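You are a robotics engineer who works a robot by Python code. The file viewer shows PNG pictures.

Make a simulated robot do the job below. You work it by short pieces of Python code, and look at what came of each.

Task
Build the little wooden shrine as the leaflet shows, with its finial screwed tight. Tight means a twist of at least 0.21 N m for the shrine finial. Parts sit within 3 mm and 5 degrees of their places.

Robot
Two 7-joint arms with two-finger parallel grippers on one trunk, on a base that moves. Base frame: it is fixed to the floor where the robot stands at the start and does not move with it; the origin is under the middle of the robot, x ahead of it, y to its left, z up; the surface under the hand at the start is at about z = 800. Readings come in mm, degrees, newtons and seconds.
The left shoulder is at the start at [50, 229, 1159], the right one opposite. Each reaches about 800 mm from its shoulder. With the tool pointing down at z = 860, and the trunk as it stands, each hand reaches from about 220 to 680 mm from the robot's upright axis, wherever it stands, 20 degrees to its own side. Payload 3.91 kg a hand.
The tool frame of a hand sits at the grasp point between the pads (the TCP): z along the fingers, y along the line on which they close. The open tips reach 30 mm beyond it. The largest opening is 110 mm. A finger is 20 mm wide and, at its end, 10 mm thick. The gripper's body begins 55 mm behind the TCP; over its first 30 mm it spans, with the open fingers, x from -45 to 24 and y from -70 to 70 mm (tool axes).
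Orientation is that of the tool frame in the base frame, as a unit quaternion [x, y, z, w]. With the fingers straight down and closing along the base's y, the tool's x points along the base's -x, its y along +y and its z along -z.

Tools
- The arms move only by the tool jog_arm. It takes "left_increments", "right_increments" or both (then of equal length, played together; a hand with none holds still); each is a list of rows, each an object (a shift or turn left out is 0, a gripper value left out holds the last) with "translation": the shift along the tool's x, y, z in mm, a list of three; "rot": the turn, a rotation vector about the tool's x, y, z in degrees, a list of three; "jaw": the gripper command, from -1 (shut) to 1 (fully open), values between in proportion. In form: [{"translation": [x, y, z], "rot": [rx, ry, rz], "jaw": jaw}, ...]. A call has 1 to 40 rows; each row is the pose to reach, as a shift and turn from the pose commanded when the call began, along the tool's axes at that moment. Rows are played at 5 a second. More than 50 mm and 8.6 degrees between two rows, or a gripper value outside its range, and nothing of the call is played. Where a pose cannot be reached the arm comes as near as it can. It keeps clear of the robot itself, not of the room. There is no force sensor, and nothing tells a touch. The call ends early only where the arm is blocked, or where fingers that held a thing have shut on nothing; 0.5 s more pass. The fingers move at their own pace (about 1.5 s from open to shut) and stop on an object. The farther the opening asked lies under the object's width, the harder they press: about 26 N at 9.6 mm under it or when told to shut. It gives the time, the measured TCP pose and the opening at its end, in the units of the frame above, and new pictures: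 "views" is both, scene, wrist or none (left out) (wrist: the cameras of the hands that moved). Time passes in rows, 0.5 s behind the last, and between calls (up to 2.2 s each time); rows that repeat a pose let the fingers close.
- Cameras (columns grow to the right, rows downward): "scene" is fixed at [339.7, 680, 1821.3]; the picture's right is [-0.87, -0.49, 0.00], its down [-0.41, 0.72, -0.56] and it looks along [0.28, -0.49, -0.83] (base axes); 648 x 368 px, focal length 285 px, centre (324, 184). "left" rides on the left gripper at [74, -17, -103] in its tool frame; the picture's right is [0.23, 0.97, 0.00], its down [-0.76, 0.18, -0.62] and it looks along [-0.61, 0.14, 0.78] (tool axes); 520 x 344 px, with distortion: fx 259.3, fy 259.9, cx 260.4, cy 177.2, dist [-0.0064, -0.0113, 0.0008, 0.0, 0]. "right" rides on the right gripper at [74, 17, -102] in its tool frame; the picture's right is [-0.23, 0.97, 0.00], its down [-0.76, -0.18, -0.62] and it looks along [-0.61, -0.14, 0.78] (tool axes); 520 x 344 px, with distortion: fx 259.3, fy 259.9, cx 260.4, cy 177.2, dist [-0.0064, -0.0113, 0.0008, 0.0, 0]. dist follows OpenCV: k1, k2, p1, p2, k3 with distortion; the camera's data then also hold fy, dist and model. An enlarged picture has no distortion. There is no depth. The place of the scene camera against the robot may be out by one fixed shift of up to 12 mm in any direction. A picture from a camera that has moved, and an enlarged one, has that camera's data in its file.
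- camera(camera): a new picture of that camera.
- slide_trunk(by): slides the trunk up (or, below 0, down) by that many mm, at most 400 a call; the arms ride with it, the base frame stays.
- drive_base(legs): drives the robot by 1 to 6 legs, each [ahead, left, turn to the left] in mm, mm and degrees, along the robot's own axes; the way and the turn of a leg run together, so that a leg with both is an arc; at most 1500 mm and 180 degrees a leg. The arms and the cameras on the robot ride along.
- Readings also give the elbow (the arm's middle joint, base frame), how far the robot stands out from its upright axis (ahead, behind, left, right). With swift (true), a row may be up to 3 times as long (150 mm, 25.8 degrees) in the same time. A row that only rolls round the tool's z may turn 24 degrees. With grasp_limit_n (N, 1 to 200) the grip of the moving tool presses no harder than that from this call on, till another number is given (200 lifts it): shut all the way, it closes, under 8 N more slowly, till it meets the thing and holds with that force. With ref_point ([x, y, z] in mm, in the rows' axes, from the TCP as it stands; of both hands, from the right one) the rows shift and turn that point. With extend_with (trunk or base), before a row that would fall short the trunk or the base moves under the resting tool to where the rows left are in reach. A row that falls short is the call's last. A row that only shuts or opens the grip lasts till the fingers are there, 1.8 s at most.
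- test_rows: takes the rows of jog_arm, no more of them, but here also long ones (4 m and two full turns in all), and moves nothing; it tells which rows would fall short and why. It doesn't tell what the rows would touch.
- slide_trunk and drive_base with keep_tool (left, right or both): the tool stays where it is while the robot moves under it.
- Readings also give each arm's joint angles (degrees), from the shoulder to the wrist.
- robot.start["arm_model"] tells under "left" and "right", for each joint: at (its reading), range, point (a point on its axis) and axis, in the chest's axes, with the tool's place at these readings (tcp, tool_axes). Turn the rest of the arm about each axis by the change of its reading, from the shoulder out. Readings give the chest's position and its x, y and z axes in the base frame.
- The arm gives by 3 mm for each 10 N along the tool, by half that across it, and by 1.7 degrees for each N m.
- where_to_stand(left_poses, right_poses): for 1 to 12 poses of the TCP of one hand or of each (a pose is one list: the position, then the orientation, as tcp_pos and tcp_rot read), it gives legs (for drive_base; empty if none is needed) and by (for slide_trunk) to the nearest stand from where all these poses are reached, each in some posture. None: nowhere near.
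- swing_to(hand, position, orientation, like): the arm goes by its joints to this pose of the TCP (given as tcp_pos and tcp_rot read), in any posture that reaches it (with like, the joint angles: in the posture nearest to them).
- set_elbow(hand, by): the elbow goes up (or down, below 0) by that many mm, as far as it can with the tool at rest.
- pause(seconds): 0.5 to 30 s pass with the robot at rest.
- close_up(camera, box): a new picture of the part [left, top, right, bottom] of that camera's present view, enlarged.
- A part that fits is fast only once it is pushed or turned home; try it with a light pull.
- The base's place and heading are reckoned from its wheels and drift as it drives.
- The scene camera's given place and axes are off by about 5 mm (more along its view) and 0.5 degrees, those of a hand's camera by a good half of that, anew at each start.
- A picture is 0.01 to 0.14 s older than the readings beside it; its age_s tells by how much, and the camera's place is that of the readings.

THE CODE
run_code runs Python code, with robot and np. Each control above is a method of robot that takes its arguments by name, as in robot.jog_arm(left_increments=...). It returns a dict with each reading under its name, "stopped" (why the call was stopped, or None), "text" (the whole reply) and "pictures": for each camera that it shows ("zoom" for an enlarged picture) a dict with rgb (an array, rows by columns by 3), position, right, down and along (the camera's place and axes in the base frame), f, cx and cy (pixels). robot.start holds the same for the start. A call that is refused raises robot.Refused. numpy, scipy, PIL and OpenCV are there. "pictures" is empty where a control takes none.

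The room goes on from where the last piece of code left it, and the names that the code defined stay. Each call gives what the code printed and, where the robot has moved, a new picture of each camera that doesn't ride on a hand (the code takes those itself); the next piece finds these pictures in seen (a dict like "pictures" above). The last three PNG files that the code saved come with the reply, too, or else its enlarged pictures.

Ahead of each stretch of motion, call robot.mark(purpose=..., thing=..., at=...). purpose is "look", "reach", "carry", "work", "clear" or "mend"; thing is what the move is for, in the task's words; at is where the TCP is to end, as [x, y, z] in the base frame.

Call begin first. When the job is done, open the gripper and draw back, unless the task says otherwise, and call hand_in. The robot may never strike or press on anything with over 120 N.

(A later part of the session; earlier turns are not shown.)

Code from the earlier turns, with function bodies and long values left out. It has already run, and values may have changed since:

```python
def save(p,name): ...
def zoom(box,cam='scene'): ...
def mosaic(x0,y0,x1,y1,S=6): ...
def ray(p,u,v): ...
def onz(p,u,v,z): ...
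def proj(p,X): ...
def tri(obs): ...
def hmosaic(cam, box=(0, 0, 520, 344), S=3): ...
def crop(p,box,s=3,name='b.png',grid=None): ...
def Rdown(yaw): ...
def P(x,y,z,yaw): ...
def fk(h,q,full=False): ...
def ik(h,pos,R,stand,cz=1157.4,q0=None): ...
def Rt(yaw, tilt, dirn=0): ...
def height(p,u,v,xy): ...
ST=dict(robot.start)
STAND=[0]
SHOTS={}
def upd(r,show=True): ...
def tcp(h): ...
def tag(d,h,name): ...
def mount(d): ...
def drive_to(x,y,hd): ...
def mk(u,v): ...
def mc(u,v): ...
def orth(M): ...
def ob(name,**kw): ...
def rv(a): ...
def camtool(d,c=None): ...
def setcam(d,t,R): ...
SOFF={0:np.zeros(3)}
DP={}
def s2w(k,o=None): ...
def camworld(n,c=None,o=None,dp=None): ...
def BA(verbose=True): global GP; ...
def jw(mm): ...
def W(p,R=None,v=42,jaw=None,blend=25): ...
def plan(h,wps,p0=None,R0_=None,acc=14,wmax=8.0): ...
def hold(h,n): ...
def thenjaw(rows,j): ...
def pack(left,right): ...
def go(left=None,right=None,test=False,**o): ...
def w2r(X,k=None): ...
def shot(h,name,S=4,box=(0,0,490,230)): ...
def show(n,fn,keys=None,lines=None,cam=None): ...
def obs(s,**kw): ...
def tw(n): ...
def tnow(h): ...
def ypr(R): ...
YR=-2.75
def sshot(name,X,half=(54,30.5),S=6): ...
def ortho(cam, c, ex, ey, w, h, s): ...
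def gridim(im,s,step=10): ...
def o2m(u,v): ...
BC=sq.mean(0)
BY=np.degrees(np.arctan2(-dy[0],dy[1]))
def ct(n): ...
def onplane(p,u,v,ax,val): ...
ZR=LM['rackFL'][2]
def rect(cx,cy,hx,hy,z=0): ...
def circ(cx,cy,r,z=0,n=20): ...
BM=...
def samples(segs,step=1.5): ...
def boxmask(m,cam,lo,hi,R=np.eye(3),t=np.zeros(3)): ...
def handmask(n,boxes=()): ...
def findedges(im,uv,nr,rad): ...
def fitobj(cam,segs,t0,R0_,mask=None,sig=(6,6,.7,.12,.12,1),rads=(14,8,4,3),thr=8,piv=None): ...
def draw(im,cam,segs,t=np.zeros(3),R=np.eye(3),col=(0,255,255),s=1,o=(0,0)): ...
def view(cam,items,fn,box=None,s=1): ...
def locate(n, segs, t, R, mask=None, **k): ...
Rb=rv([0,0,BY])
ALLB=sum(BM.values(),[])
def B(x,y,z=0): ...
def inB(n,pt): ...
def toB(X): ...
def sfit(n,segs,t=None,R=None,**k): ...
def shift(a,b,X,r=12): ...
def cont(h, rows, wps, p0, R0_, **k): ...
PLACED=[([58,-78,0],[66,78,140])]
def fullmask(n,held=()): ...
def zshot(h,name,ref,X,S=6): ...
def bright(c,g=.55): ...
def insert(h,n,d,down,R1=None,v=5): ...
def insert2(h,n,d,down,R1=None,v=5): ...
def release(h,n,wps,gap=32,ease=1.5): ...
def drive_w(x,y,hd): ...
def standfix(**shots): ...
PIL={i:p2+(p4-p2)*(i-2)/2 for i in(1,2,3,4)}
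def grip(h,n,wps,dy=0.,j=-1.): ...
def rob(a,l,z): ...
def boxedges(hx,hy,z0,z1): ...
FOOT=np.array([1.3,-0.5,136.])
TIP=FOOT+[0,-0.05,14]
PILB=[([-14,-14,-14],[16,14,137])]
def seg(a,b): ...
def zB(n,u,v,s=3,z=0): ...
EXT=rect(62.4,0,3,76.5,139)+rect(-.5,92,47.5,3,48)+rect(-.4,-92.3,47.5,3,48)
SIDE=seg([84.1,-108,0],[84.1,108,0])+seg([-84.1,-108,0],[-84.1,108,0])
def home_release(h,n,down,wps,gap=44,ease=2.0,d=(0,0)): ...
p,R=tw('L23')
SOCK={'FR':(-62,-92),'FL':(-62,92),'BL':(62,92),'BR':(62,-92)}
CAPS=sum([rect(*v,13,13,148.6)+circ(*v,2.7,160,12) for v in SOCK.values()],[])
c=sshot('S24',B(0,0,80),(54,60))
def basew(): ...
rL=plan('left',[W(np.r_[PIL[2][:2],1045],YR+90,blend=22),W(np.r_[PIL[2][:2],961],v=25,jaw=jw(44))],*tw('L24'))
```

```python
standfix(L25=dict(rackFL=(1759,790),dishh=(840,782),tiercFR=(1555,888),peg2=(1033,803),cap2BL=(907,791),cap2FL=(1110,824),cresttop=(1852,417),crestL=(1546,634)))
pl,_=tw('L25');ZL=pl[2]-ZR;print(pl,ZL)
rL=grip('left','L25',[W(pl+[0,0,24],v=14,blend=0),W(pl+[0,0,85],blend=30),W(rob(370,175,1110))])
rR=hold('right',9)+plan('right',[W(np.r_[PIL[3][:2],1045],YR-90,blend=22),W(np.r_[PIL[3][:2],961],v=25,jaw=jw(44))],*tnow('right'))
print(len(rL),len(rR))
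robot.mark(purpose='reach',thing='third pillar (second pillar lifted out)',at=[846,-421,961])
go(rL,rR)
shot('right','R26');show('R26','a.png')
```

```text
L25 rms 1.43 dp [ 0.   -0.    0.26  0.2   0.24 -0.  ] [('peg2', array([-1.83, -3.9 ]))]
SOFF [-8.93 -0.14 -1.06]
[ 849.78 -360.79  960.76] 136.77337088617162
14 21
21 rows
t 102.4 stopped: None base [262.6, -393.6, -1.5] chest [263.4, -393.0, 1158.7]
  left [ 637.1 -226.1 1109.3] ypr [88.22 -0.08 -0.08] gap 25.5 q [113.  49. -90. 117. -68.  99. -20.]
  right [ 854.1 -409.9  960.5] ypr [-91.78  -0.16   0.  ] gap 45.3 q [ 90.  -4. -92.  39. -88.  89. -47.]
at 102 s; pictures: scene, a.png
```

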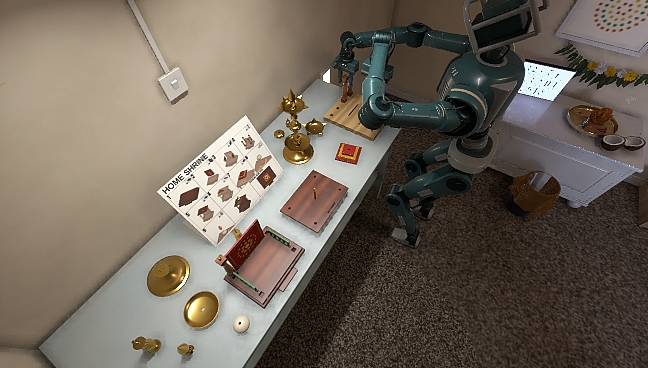

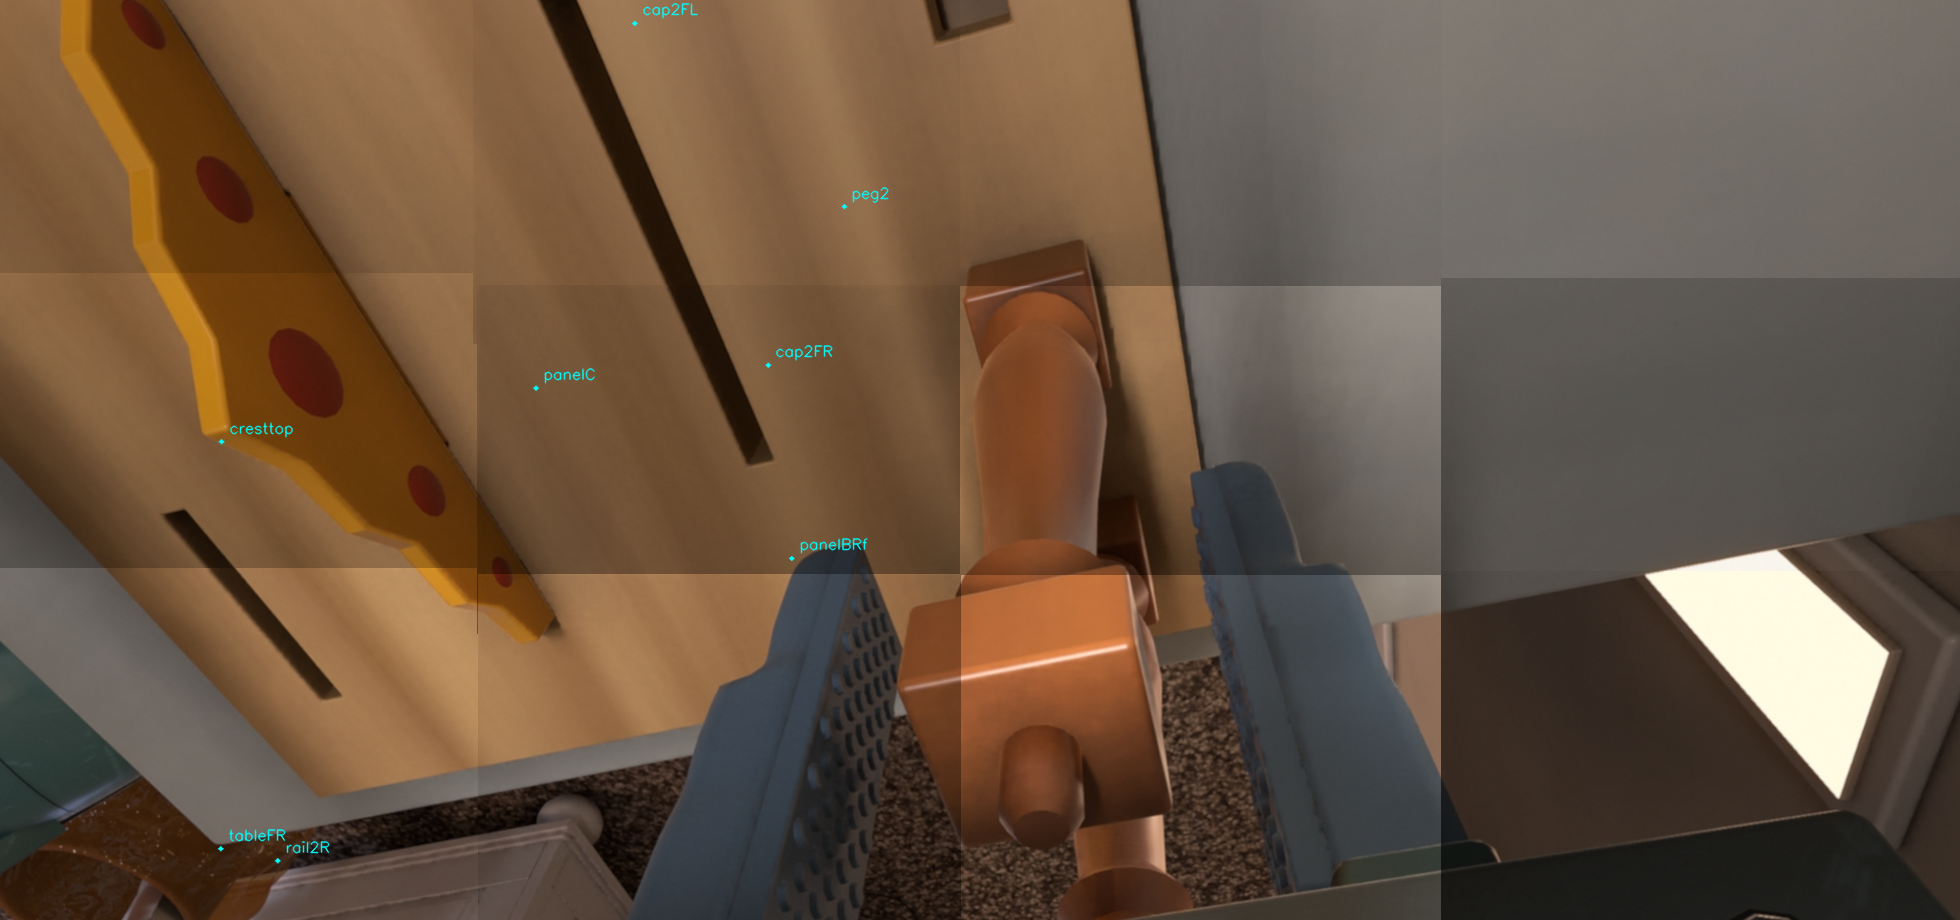

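```python
pr_,_=tw('R26');ZRt=pr_[2]-ZR;pg=onz(ct('R26'),1043,831,ZRt-160);print(ZRt,pg)
robot.mark(purpose='carry',thing='second and third pillars',at=[749,398,972])
go(None,grip('right','R26',[W(pr_+[0,0,24],v=14,blend=0),W(pr_+[0,0,85],blend=30),W(rob(385,-150,1110))],pg[1]))
if 21<ST['right_finger_gap']<28 and 21<ST['left_finger_gap']<28:
    drive_w(252,498,-2.6)
shot('left','L27');show('L27','a.png');shot('right','R27');show('R27','b.png')
```

```text
136.51139712366273 [  0.4    0.56 -23.49]
15 rows
t 106.3 stopped: None base [262.6, -393.6, -1.5] chest [263.4, -393.0, 1158.8]
  left [ 637.2 -226.  1109.3] ypr [88.22 -0.08 -0.08] gap 25.5 q [113.  49. -90. 117. -68.  99. -20.]
  right [ 644.5 -552.6 1109.4] ypr [-91.78  -0.08  -0.08] gap 24.8 q [106.  42. -81. 112. -71. 103. -16.]
t 114.2 stopped: None base [238.8, 478.1, -0.5] chest [235.7, 479.1, 1158.5]
  left [ 607.   653.5 1110.9] ypr [89.35  0.    0.  ] gap 25.5 q [114.  49. -89. 117. -68.  99. -20.]
  right [ 621.2  329.4 1111.3] ypr [-90.49  -0.24  -0.08] gap 24.8 q [106.  42. -81. 112. -72. 103. -16.]
at 114 s; pictures: scene, a.png, b.png
```

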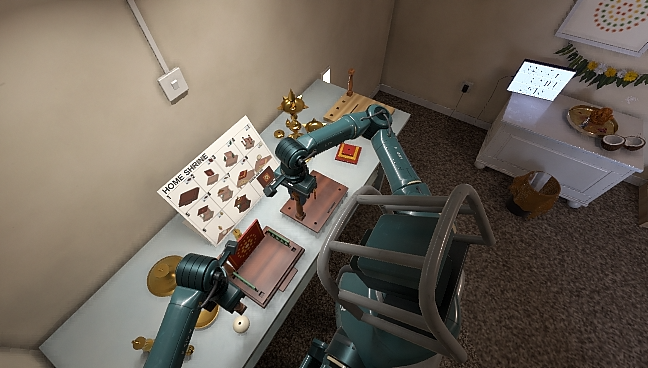

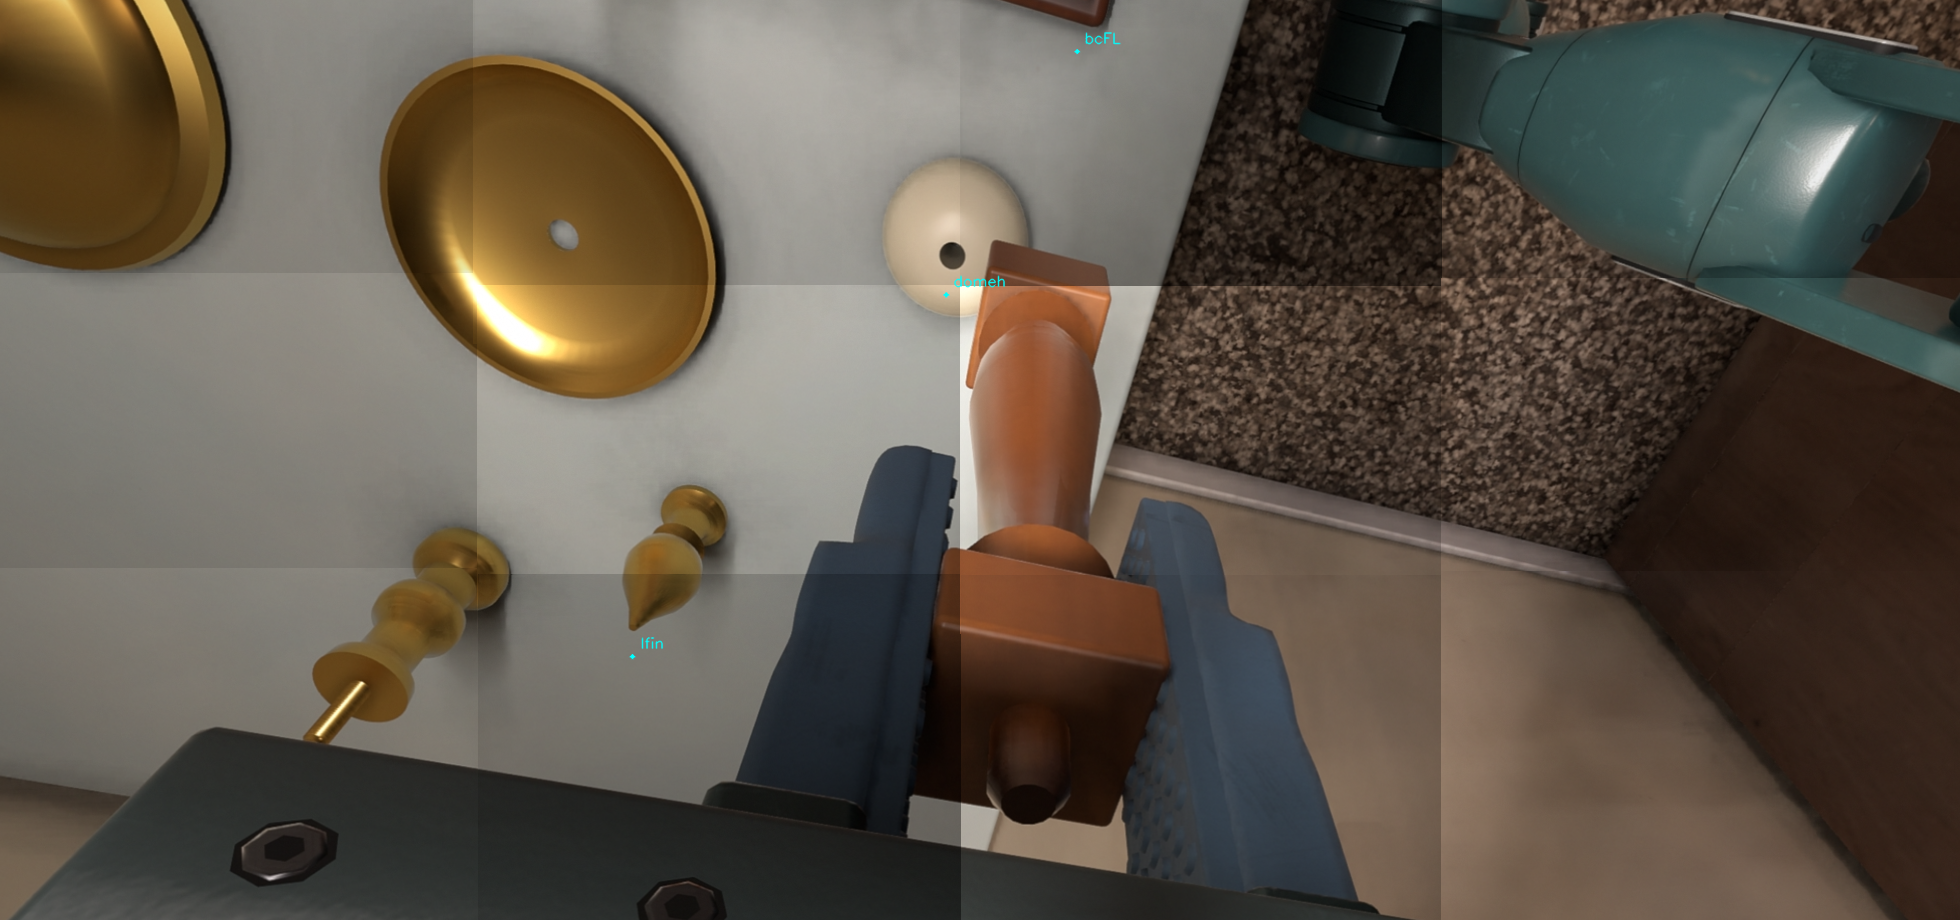

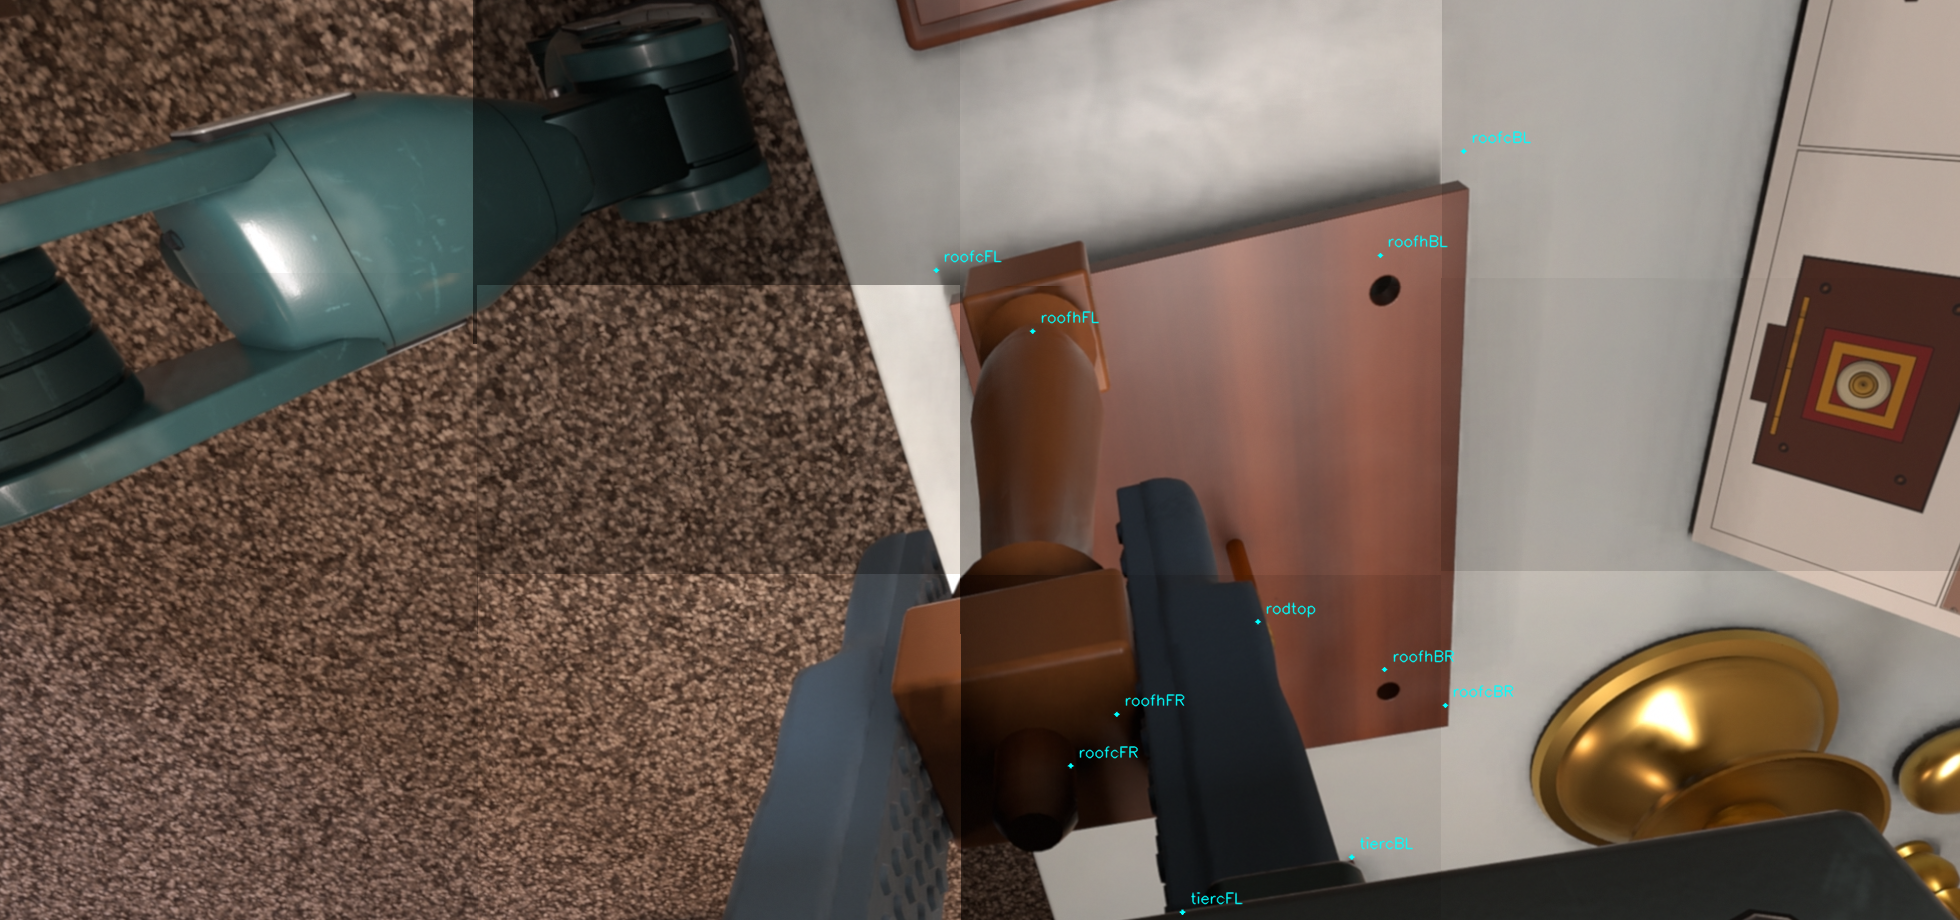

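```python
standfix(R27=dict(roofcBL=(1469,189),roofhBL=(1385,290),roofhBR=(1388,691),roofcBR=(1448,726),roofcFL=(950,303)),L27=dict(domeh=(952.5,255.5),lfin=(633,628)))
print(basew())
def footfit(n,z,x0=0.):
    s=1 if SHOTS[n]['hand']=='right' else -1
    sg=seg([12.8,-11,0],[12.8,11,0])+seg([11,13*s,0],[-4,13*s,0])+seg([11,-12.85*s,-22],[0,-12.85*s,-22])
    F=fitobj(ct(n),sg,[x0,0,z],np.eye(3),None,sig=(3,3,.001,.001,.001,.3),rads=(9,5,3),thr=4);return F['t']
print(footfit('L19',136.,1.));FL_=footfit('L27',ZL-.3,-.5);FR_=footfit('R27',ZRt,0.3);print(FL_,FR_)
RgL=Rdown(BY+90);tl=B(-62-2.0,92+0.5,22)-RgL.apply(FL_);RgR=Rdown(BY-90);tr=B(62+2.0,-92-2.0,22)-RgR.apply(FR_)
rL=plan('left',[W(tl+Rb@[-8,15,70],RgL,blend=25),W(tl+Rb@[-3,3,32],v=25,blend=12),W(tl,v=16)],*tw('L27'))
rR=plan('right',[W(tr+Rb@[6,-26,70],RgR,blend=25),W(tr+Rb@[3,-6,32],v=25,blend=12),W(tr,v=16)],*tw('R27'))
robot.mark(purpose='carry',thing='second and third pillars',at=[float(x) for x in tr-[2,-2,22]])
go(rL,rR)
PLACED.append(([48,78,0],[76,106,161]))
shot('left','L28');shot('right','R28')
view(camworld('L28'),[(ALLB,BC,Rb),(EXT+CAPS,BC,Rb)],'a.png');view(camworld('R28'),[(ALLB,BC,Rb),(EXT+CAPS,BC,Rb)],'b.png')
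```

```text
R27 rms 0.85 dp [-0.34 -0.39 -0.42  0.01  0.07  0.06] []
L27 rms 0.46 dp [ 0.34  0.42  0.2   0.05 -0.03 -0.02] []
SOFF [ 7.98 13.05 -1.12]
[246.4  491.25  -1.62]
 fit n 31 med|e| 0.38 inl 1.0 x [ 0.35 -0.51  0.   -0.   -0.   -0.03]
[  1.35  -0.51 136.  ]
 fit n 31 med|e| 0.31 inl 1.0 x [-0.39  0.2   0.   -0.   -0.   -0.01]
 fit n 31 med|e| 0.28 inl 0.74 x [ 1.36  0.49  0.    0.   -0.    0.02]
[ -0.89   0.2  136.47] [  1.66   0.49 136.51]
10 rows
t 116.5 stopped: None base [238.8, 477.9, -0.5] chest [236.0, 477.7, 1156.8]
  left [620.4 582.  992.3] ypr [88.38  0.16 -0.16] gap 25.5 q [101.  36. -98. 116. -82.  85. -12.]
  right [745.  389.6 995.3] ypr [-91.46   0.08  -0.24] gap 24.8 q [ 93.  23. -89.  83. -88.  92. -29.]
at 117 s; pictures: scene, a.png, b.png
```

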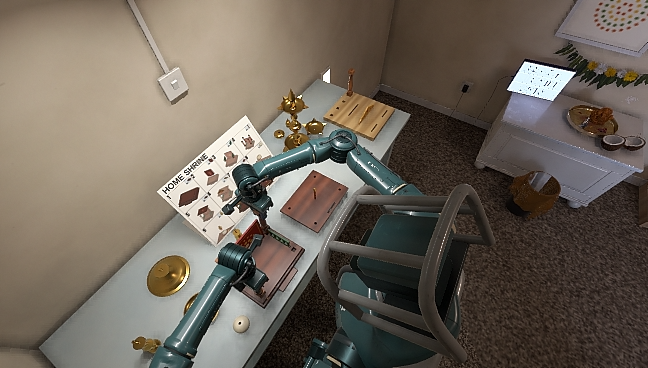

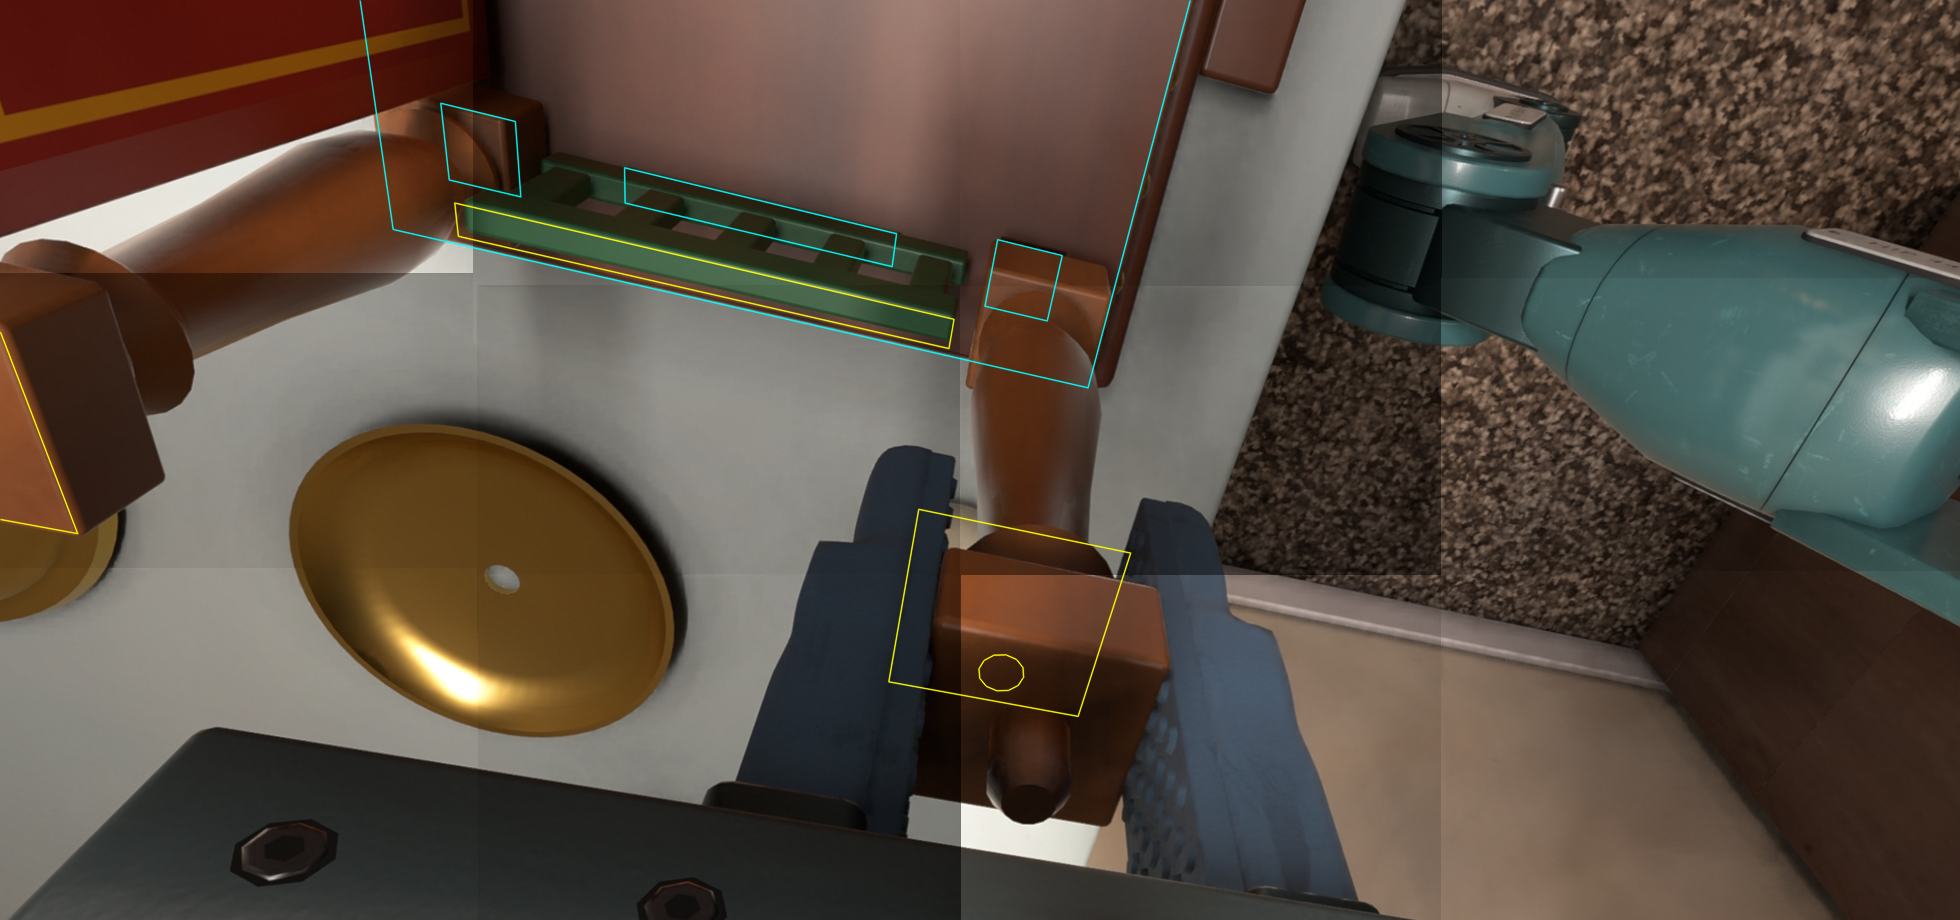

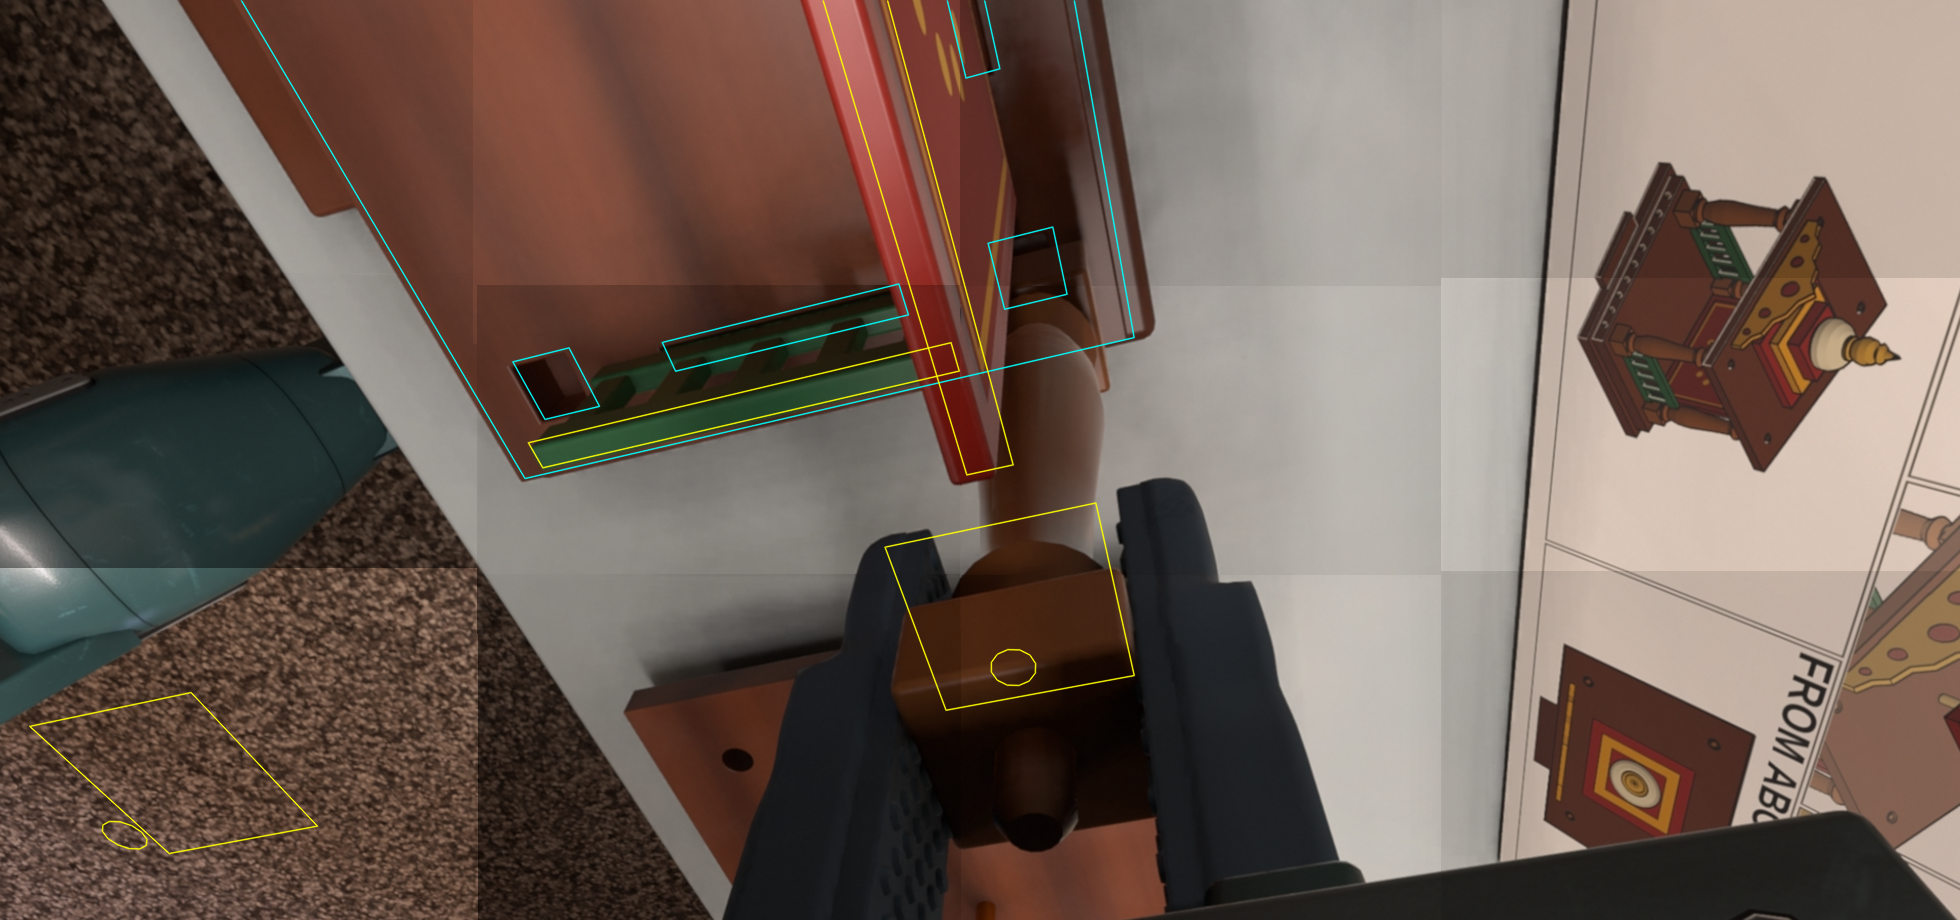

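```python
F=locate('R28',BM['FR']+SIDE,BC,Rb,fullmask('R28',PILB),rads=(9,5,3),sig=(6,6,1.5,.15,.15,.15))
print('right tenon',inB('R28',FR_+[0,0,14]))
c=zshot('right','Z28','R28',B(70,-100,0));p,R=tw('R28');view(bright(c),[(ALLB,BC,Rb),(boxedges(13,13,0,-22),p+R.apply(FR_),R.as_matrix())],'a.png',s=3)
c=zshot('right','Y28','R28',B(-55,-100,0));view(bright(c),[(ALLB,BC,Rb)],'b.png',s=2)
print('left tenon',inB('L28',FL_+[0,0,14]))
c=zshot('left','X28','L28',B(-58,95,0));p,R=tw('L28');view(bright(c),[(ALLB,BC,Rb)],'c.png',s=3)
```

```text
fit n 78 med|e| 0.2 inl 0.97 x [-1.9  -0.97 -0.7  -0.02 -0.02  0.03]
 tool [752.74 393.8  995.99] [-92.61   0.09  -0.27] DP [ 1.95  0.97  0.69  0.01  0.02 -0.03]
right tenon [ 65.53 -94.39   9.5 ]
left tenon [-65.63  92.17   5.83]
Traceback (most recent call last):
  File "code49", line 7, in <module>
    c=zshot('left','X28','L28',B(-58,95,0));p,R=tw('L28');view(bright(c),[(ALLB,BC,Rb)],'c.png',s=3)
  File "code33", line 9, in zshot
    d=dict(zoom([u-w/2,v-hh/2,u+w/2,v+hh/2],h));tag(d,h,name);DP[name]=DP[ref].copy();d['tp']=SHOTS[ref]['tp'];d['tR']=SHOTS[ref]['tR'];return camworld(name)
                                                                       ~~^^^^^
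KeyError: 'L28'
at 117 s; pictures: a.png, b.png
```

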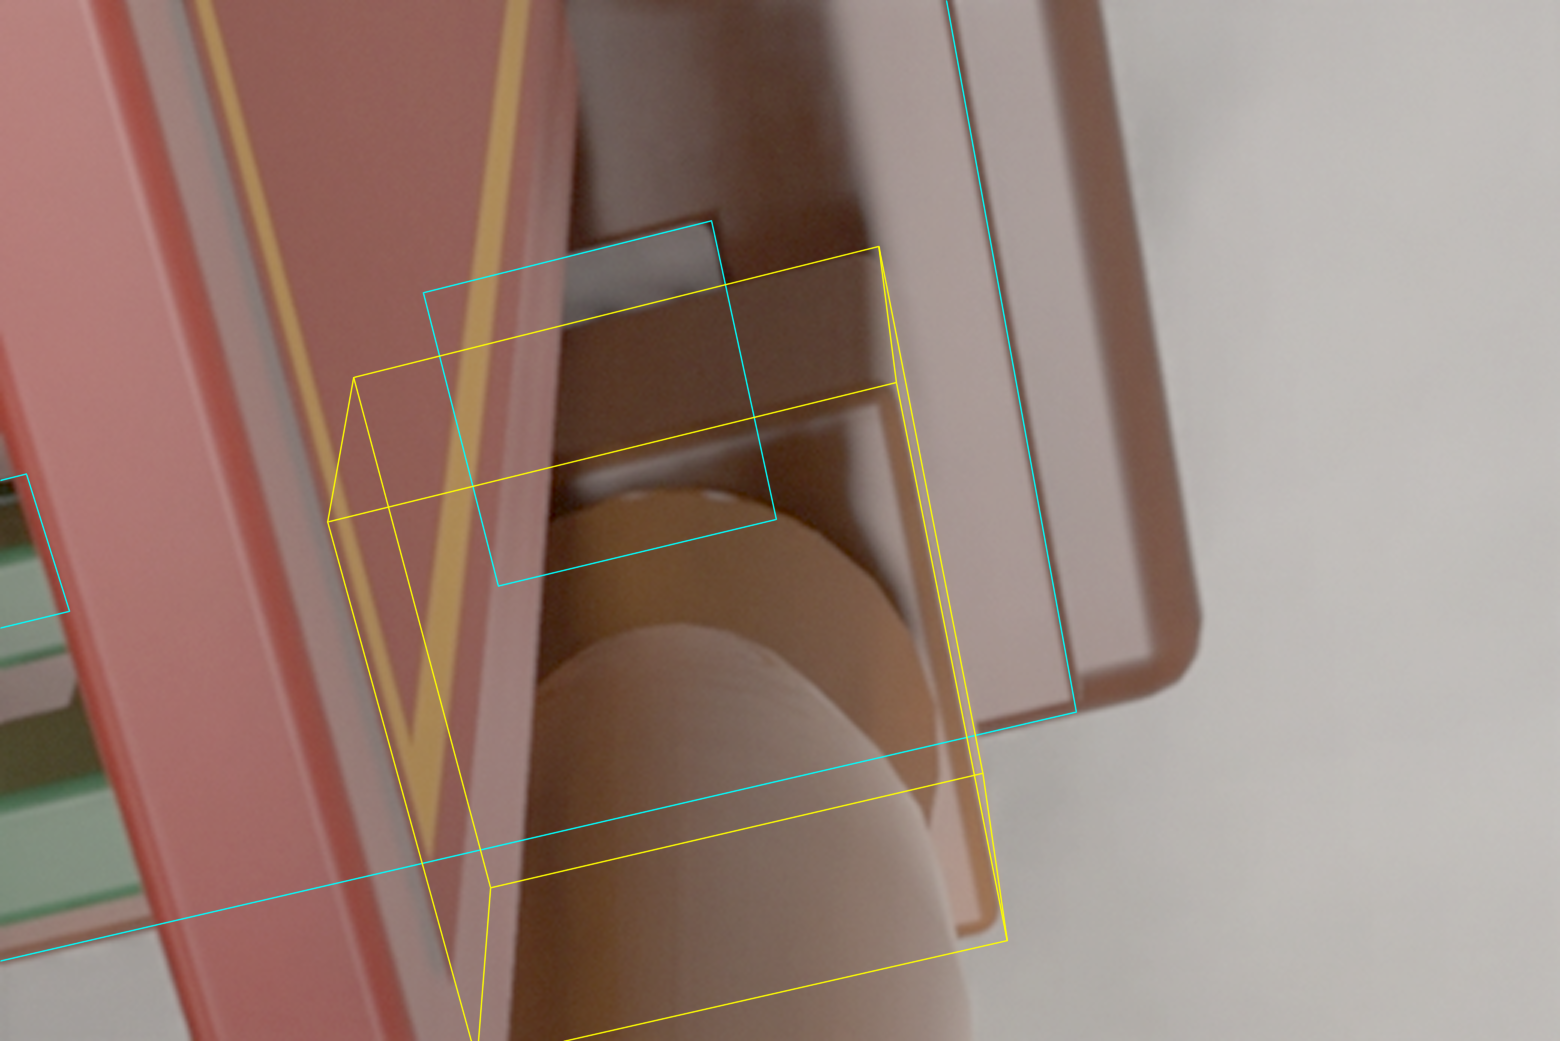

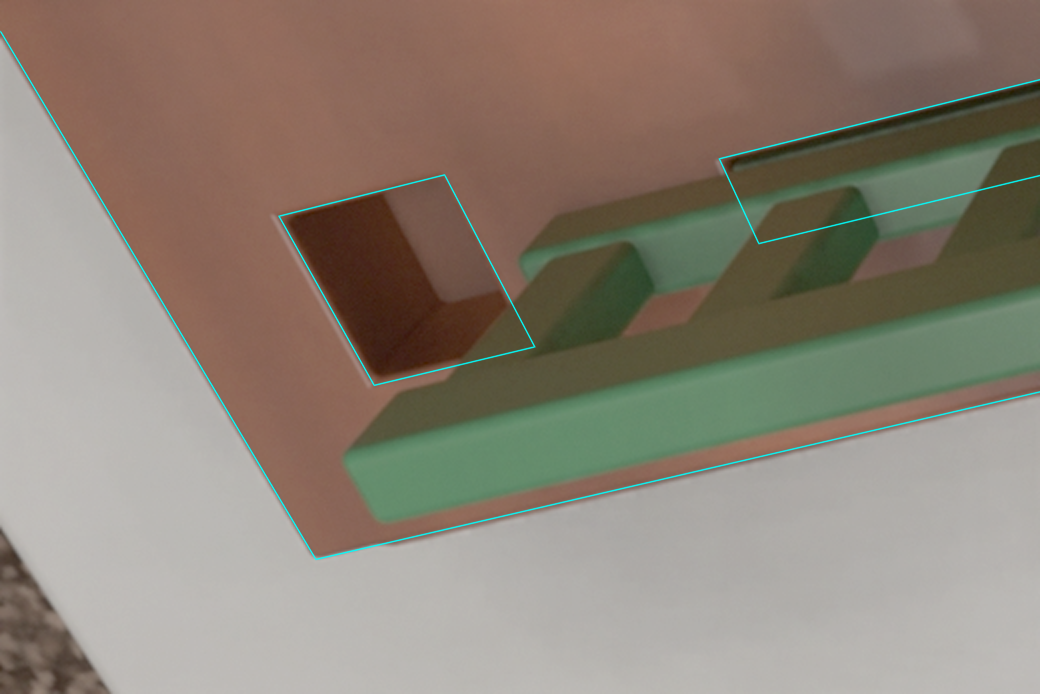

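```python
DP['L28']=np.zeros(6)
c=zshot('left','X28','L28',B(-58,95,0));p,R=tw('L28');view(bright(c),[(ALLB,BC,Rb)],'c.png',s=3);view(bright(c),[],'b.png',s=3)
```

```text
at 117 s; pictures: c.png, b.png
```

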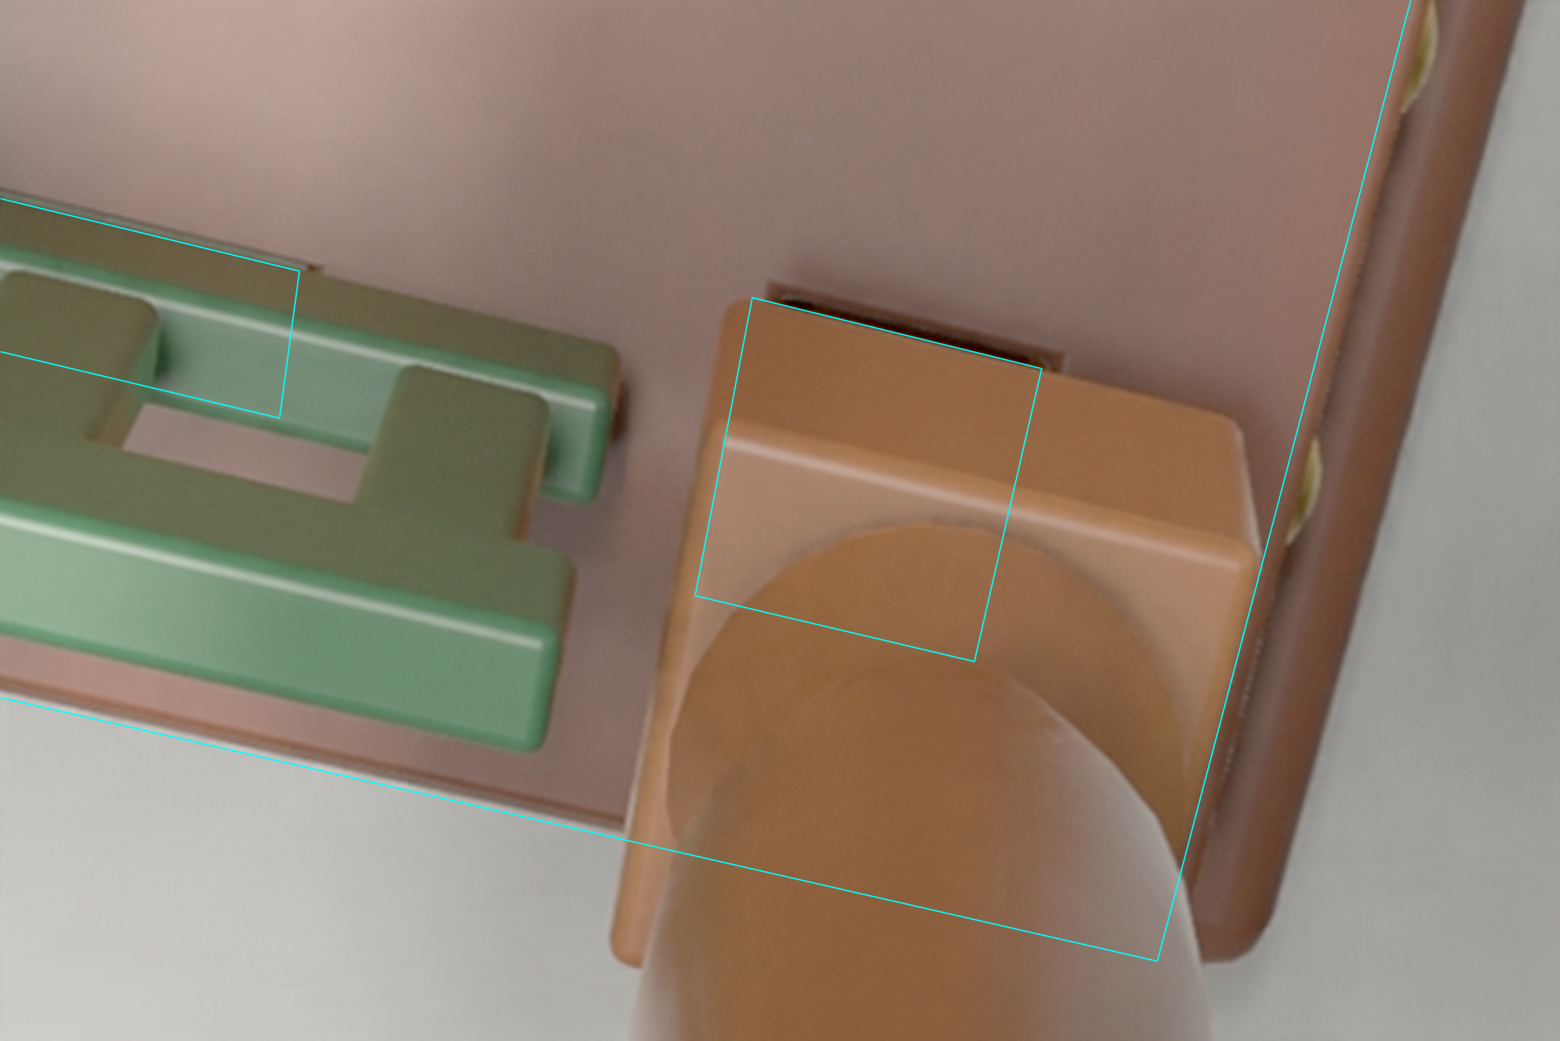

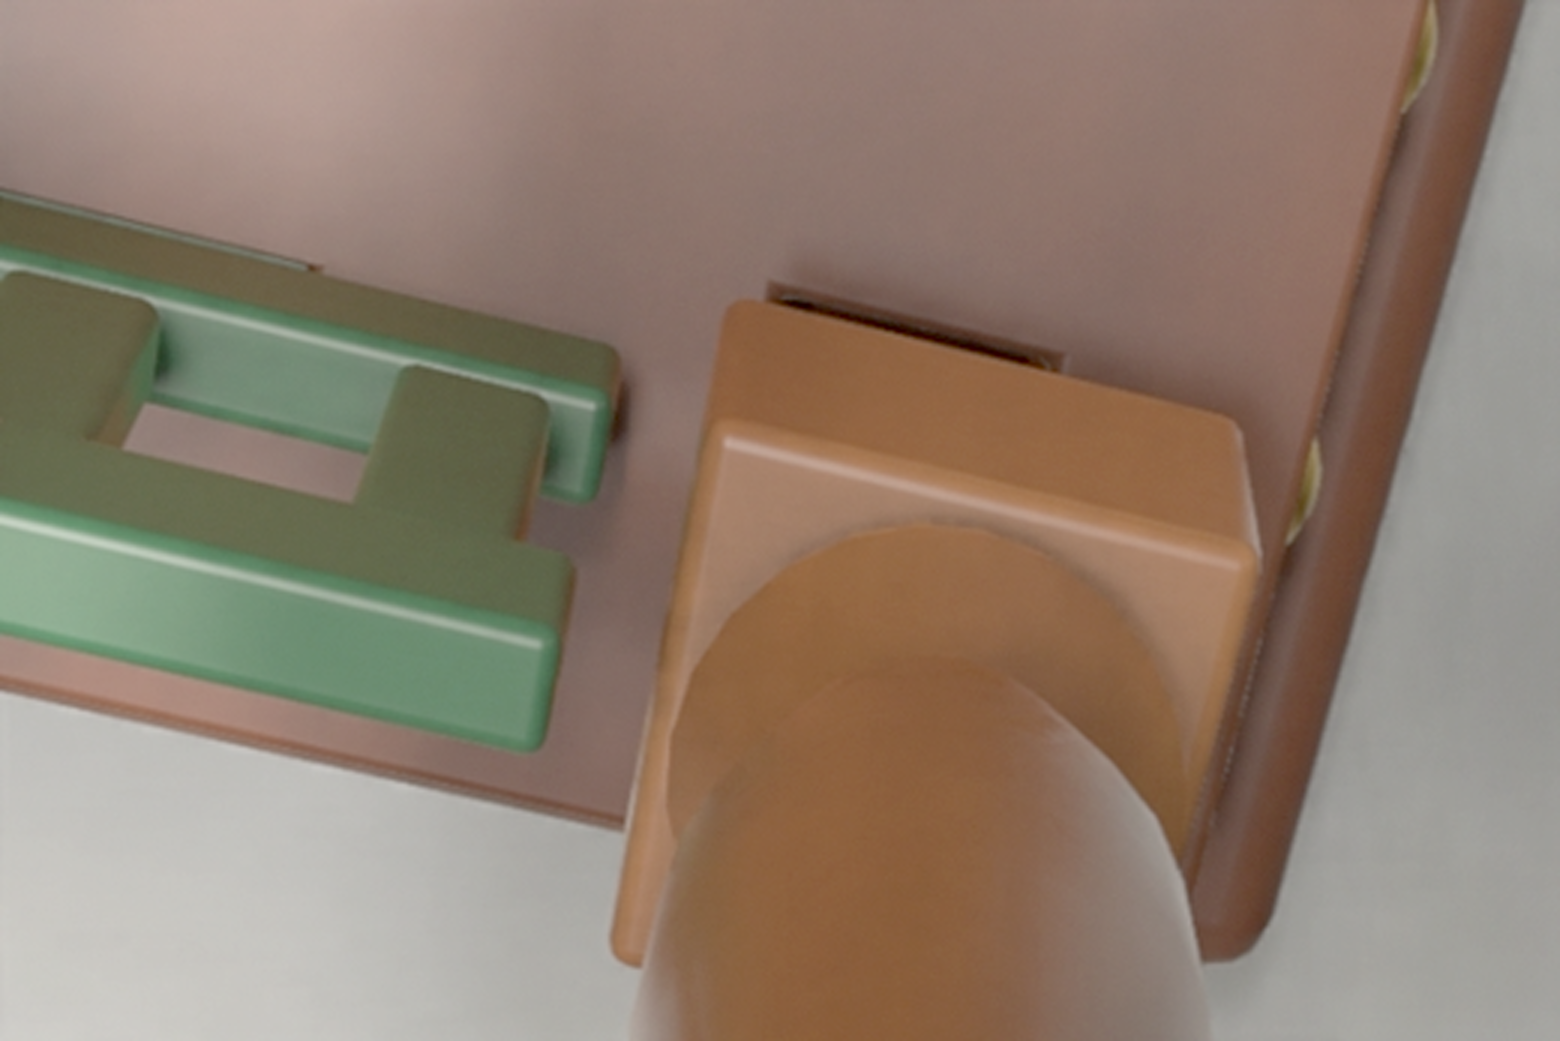

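```python
a,b=zB('X28',770,282),zB('X28',1068,354);print(a,b)
sc=(a+b)/2+[0,abs(a[0]-b[0])/2,0];tl_=inB('L28',FL_+[0,0,14]);dl=sc-tl_;tr_=inB('R28',FR_+[0,0,14]);dr=np.array([62,-92,0])-tr_;print(dl,dr)
DP['L28'][:2]+=(np.array([-62,92,0])-sc)[:2]
robot.mark(purpose='work',thing='second and third pillars',at=[749,398,972])
go(insert2('left','L28',[dl[0]+.1,dl[1],-2.5],8.5),insert2('right','R28',[dr[0]-.1,dr[1]+.15,-5],9))
shot('left','L29');shot('right','R29');DP['L29']=DP['L28'].copy();DP['R29']=DP['R28'].copy()
F=locate('R29',BM['FR']+SIDE,BC,Rb,fullmask('R29',PILB),rads=(9,5,3),sig=(6,6,1.5,.15,.15,.15));fr=footfit('R29',ZRt,1.5)
print('right tenon',inB('R29',fr+[0,0,14]))
fl=footfit('L29',ZL-.3,-.9);print('left tenon',inB('L29',fl+[0,0,14]))
c=zshot('left','X29','L29',B(-58,95,0));view(bright(c),[(ALLB,BC,Rb)],'c.png',s=3)
```

```text
[-54.98  83.26   0.  ] [-71.01  83.2    0.  ]
[ 2.64 -0.93 -5.83] [-3.53  2.39 -9.5 ]
6 rows
t 118.0 stopped: None base [238.8, 477.9, -0.5] chest [235.9, 477.7, 1156.8]
  left [624.2 580.9 980.8] ypr [88.38  0.16 -0.  ] gap 25.5 q [100.  36. -98. 116. -84.  84. -12.]
  right [741.2 392.5 980.1] ypr [-91.46   0.     0.  ] gap 24.8 q [ 92.  24. -90.  84. -89.  91. -28.]
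 fit n 74 med|e| 0.22 inl 0.97 x [ 0.55  0.04 -0.62 -0.04 -0.03 -0.  ]
 tool [748.51 396.62 981.41] [-92.61   0.06  -0.05] DP [ 1.47  0.81  1.31  0.06  0.05 -0.03]
 fit n 18 med|e| 0.16 inl 0.94 x [ 0.19 -0.04  0.    0.   -0.    0.01]
right tenon [ 61.21 -91.83  -5.09]
 fit n 31 med|e| 0.19 inl 0.84 x [ 0.    0.15  0.   -0.   -0.   -0.01]
left tenon [-61.2   91.96  -5.67]
at 118 s; pictures: scene, c.png
```

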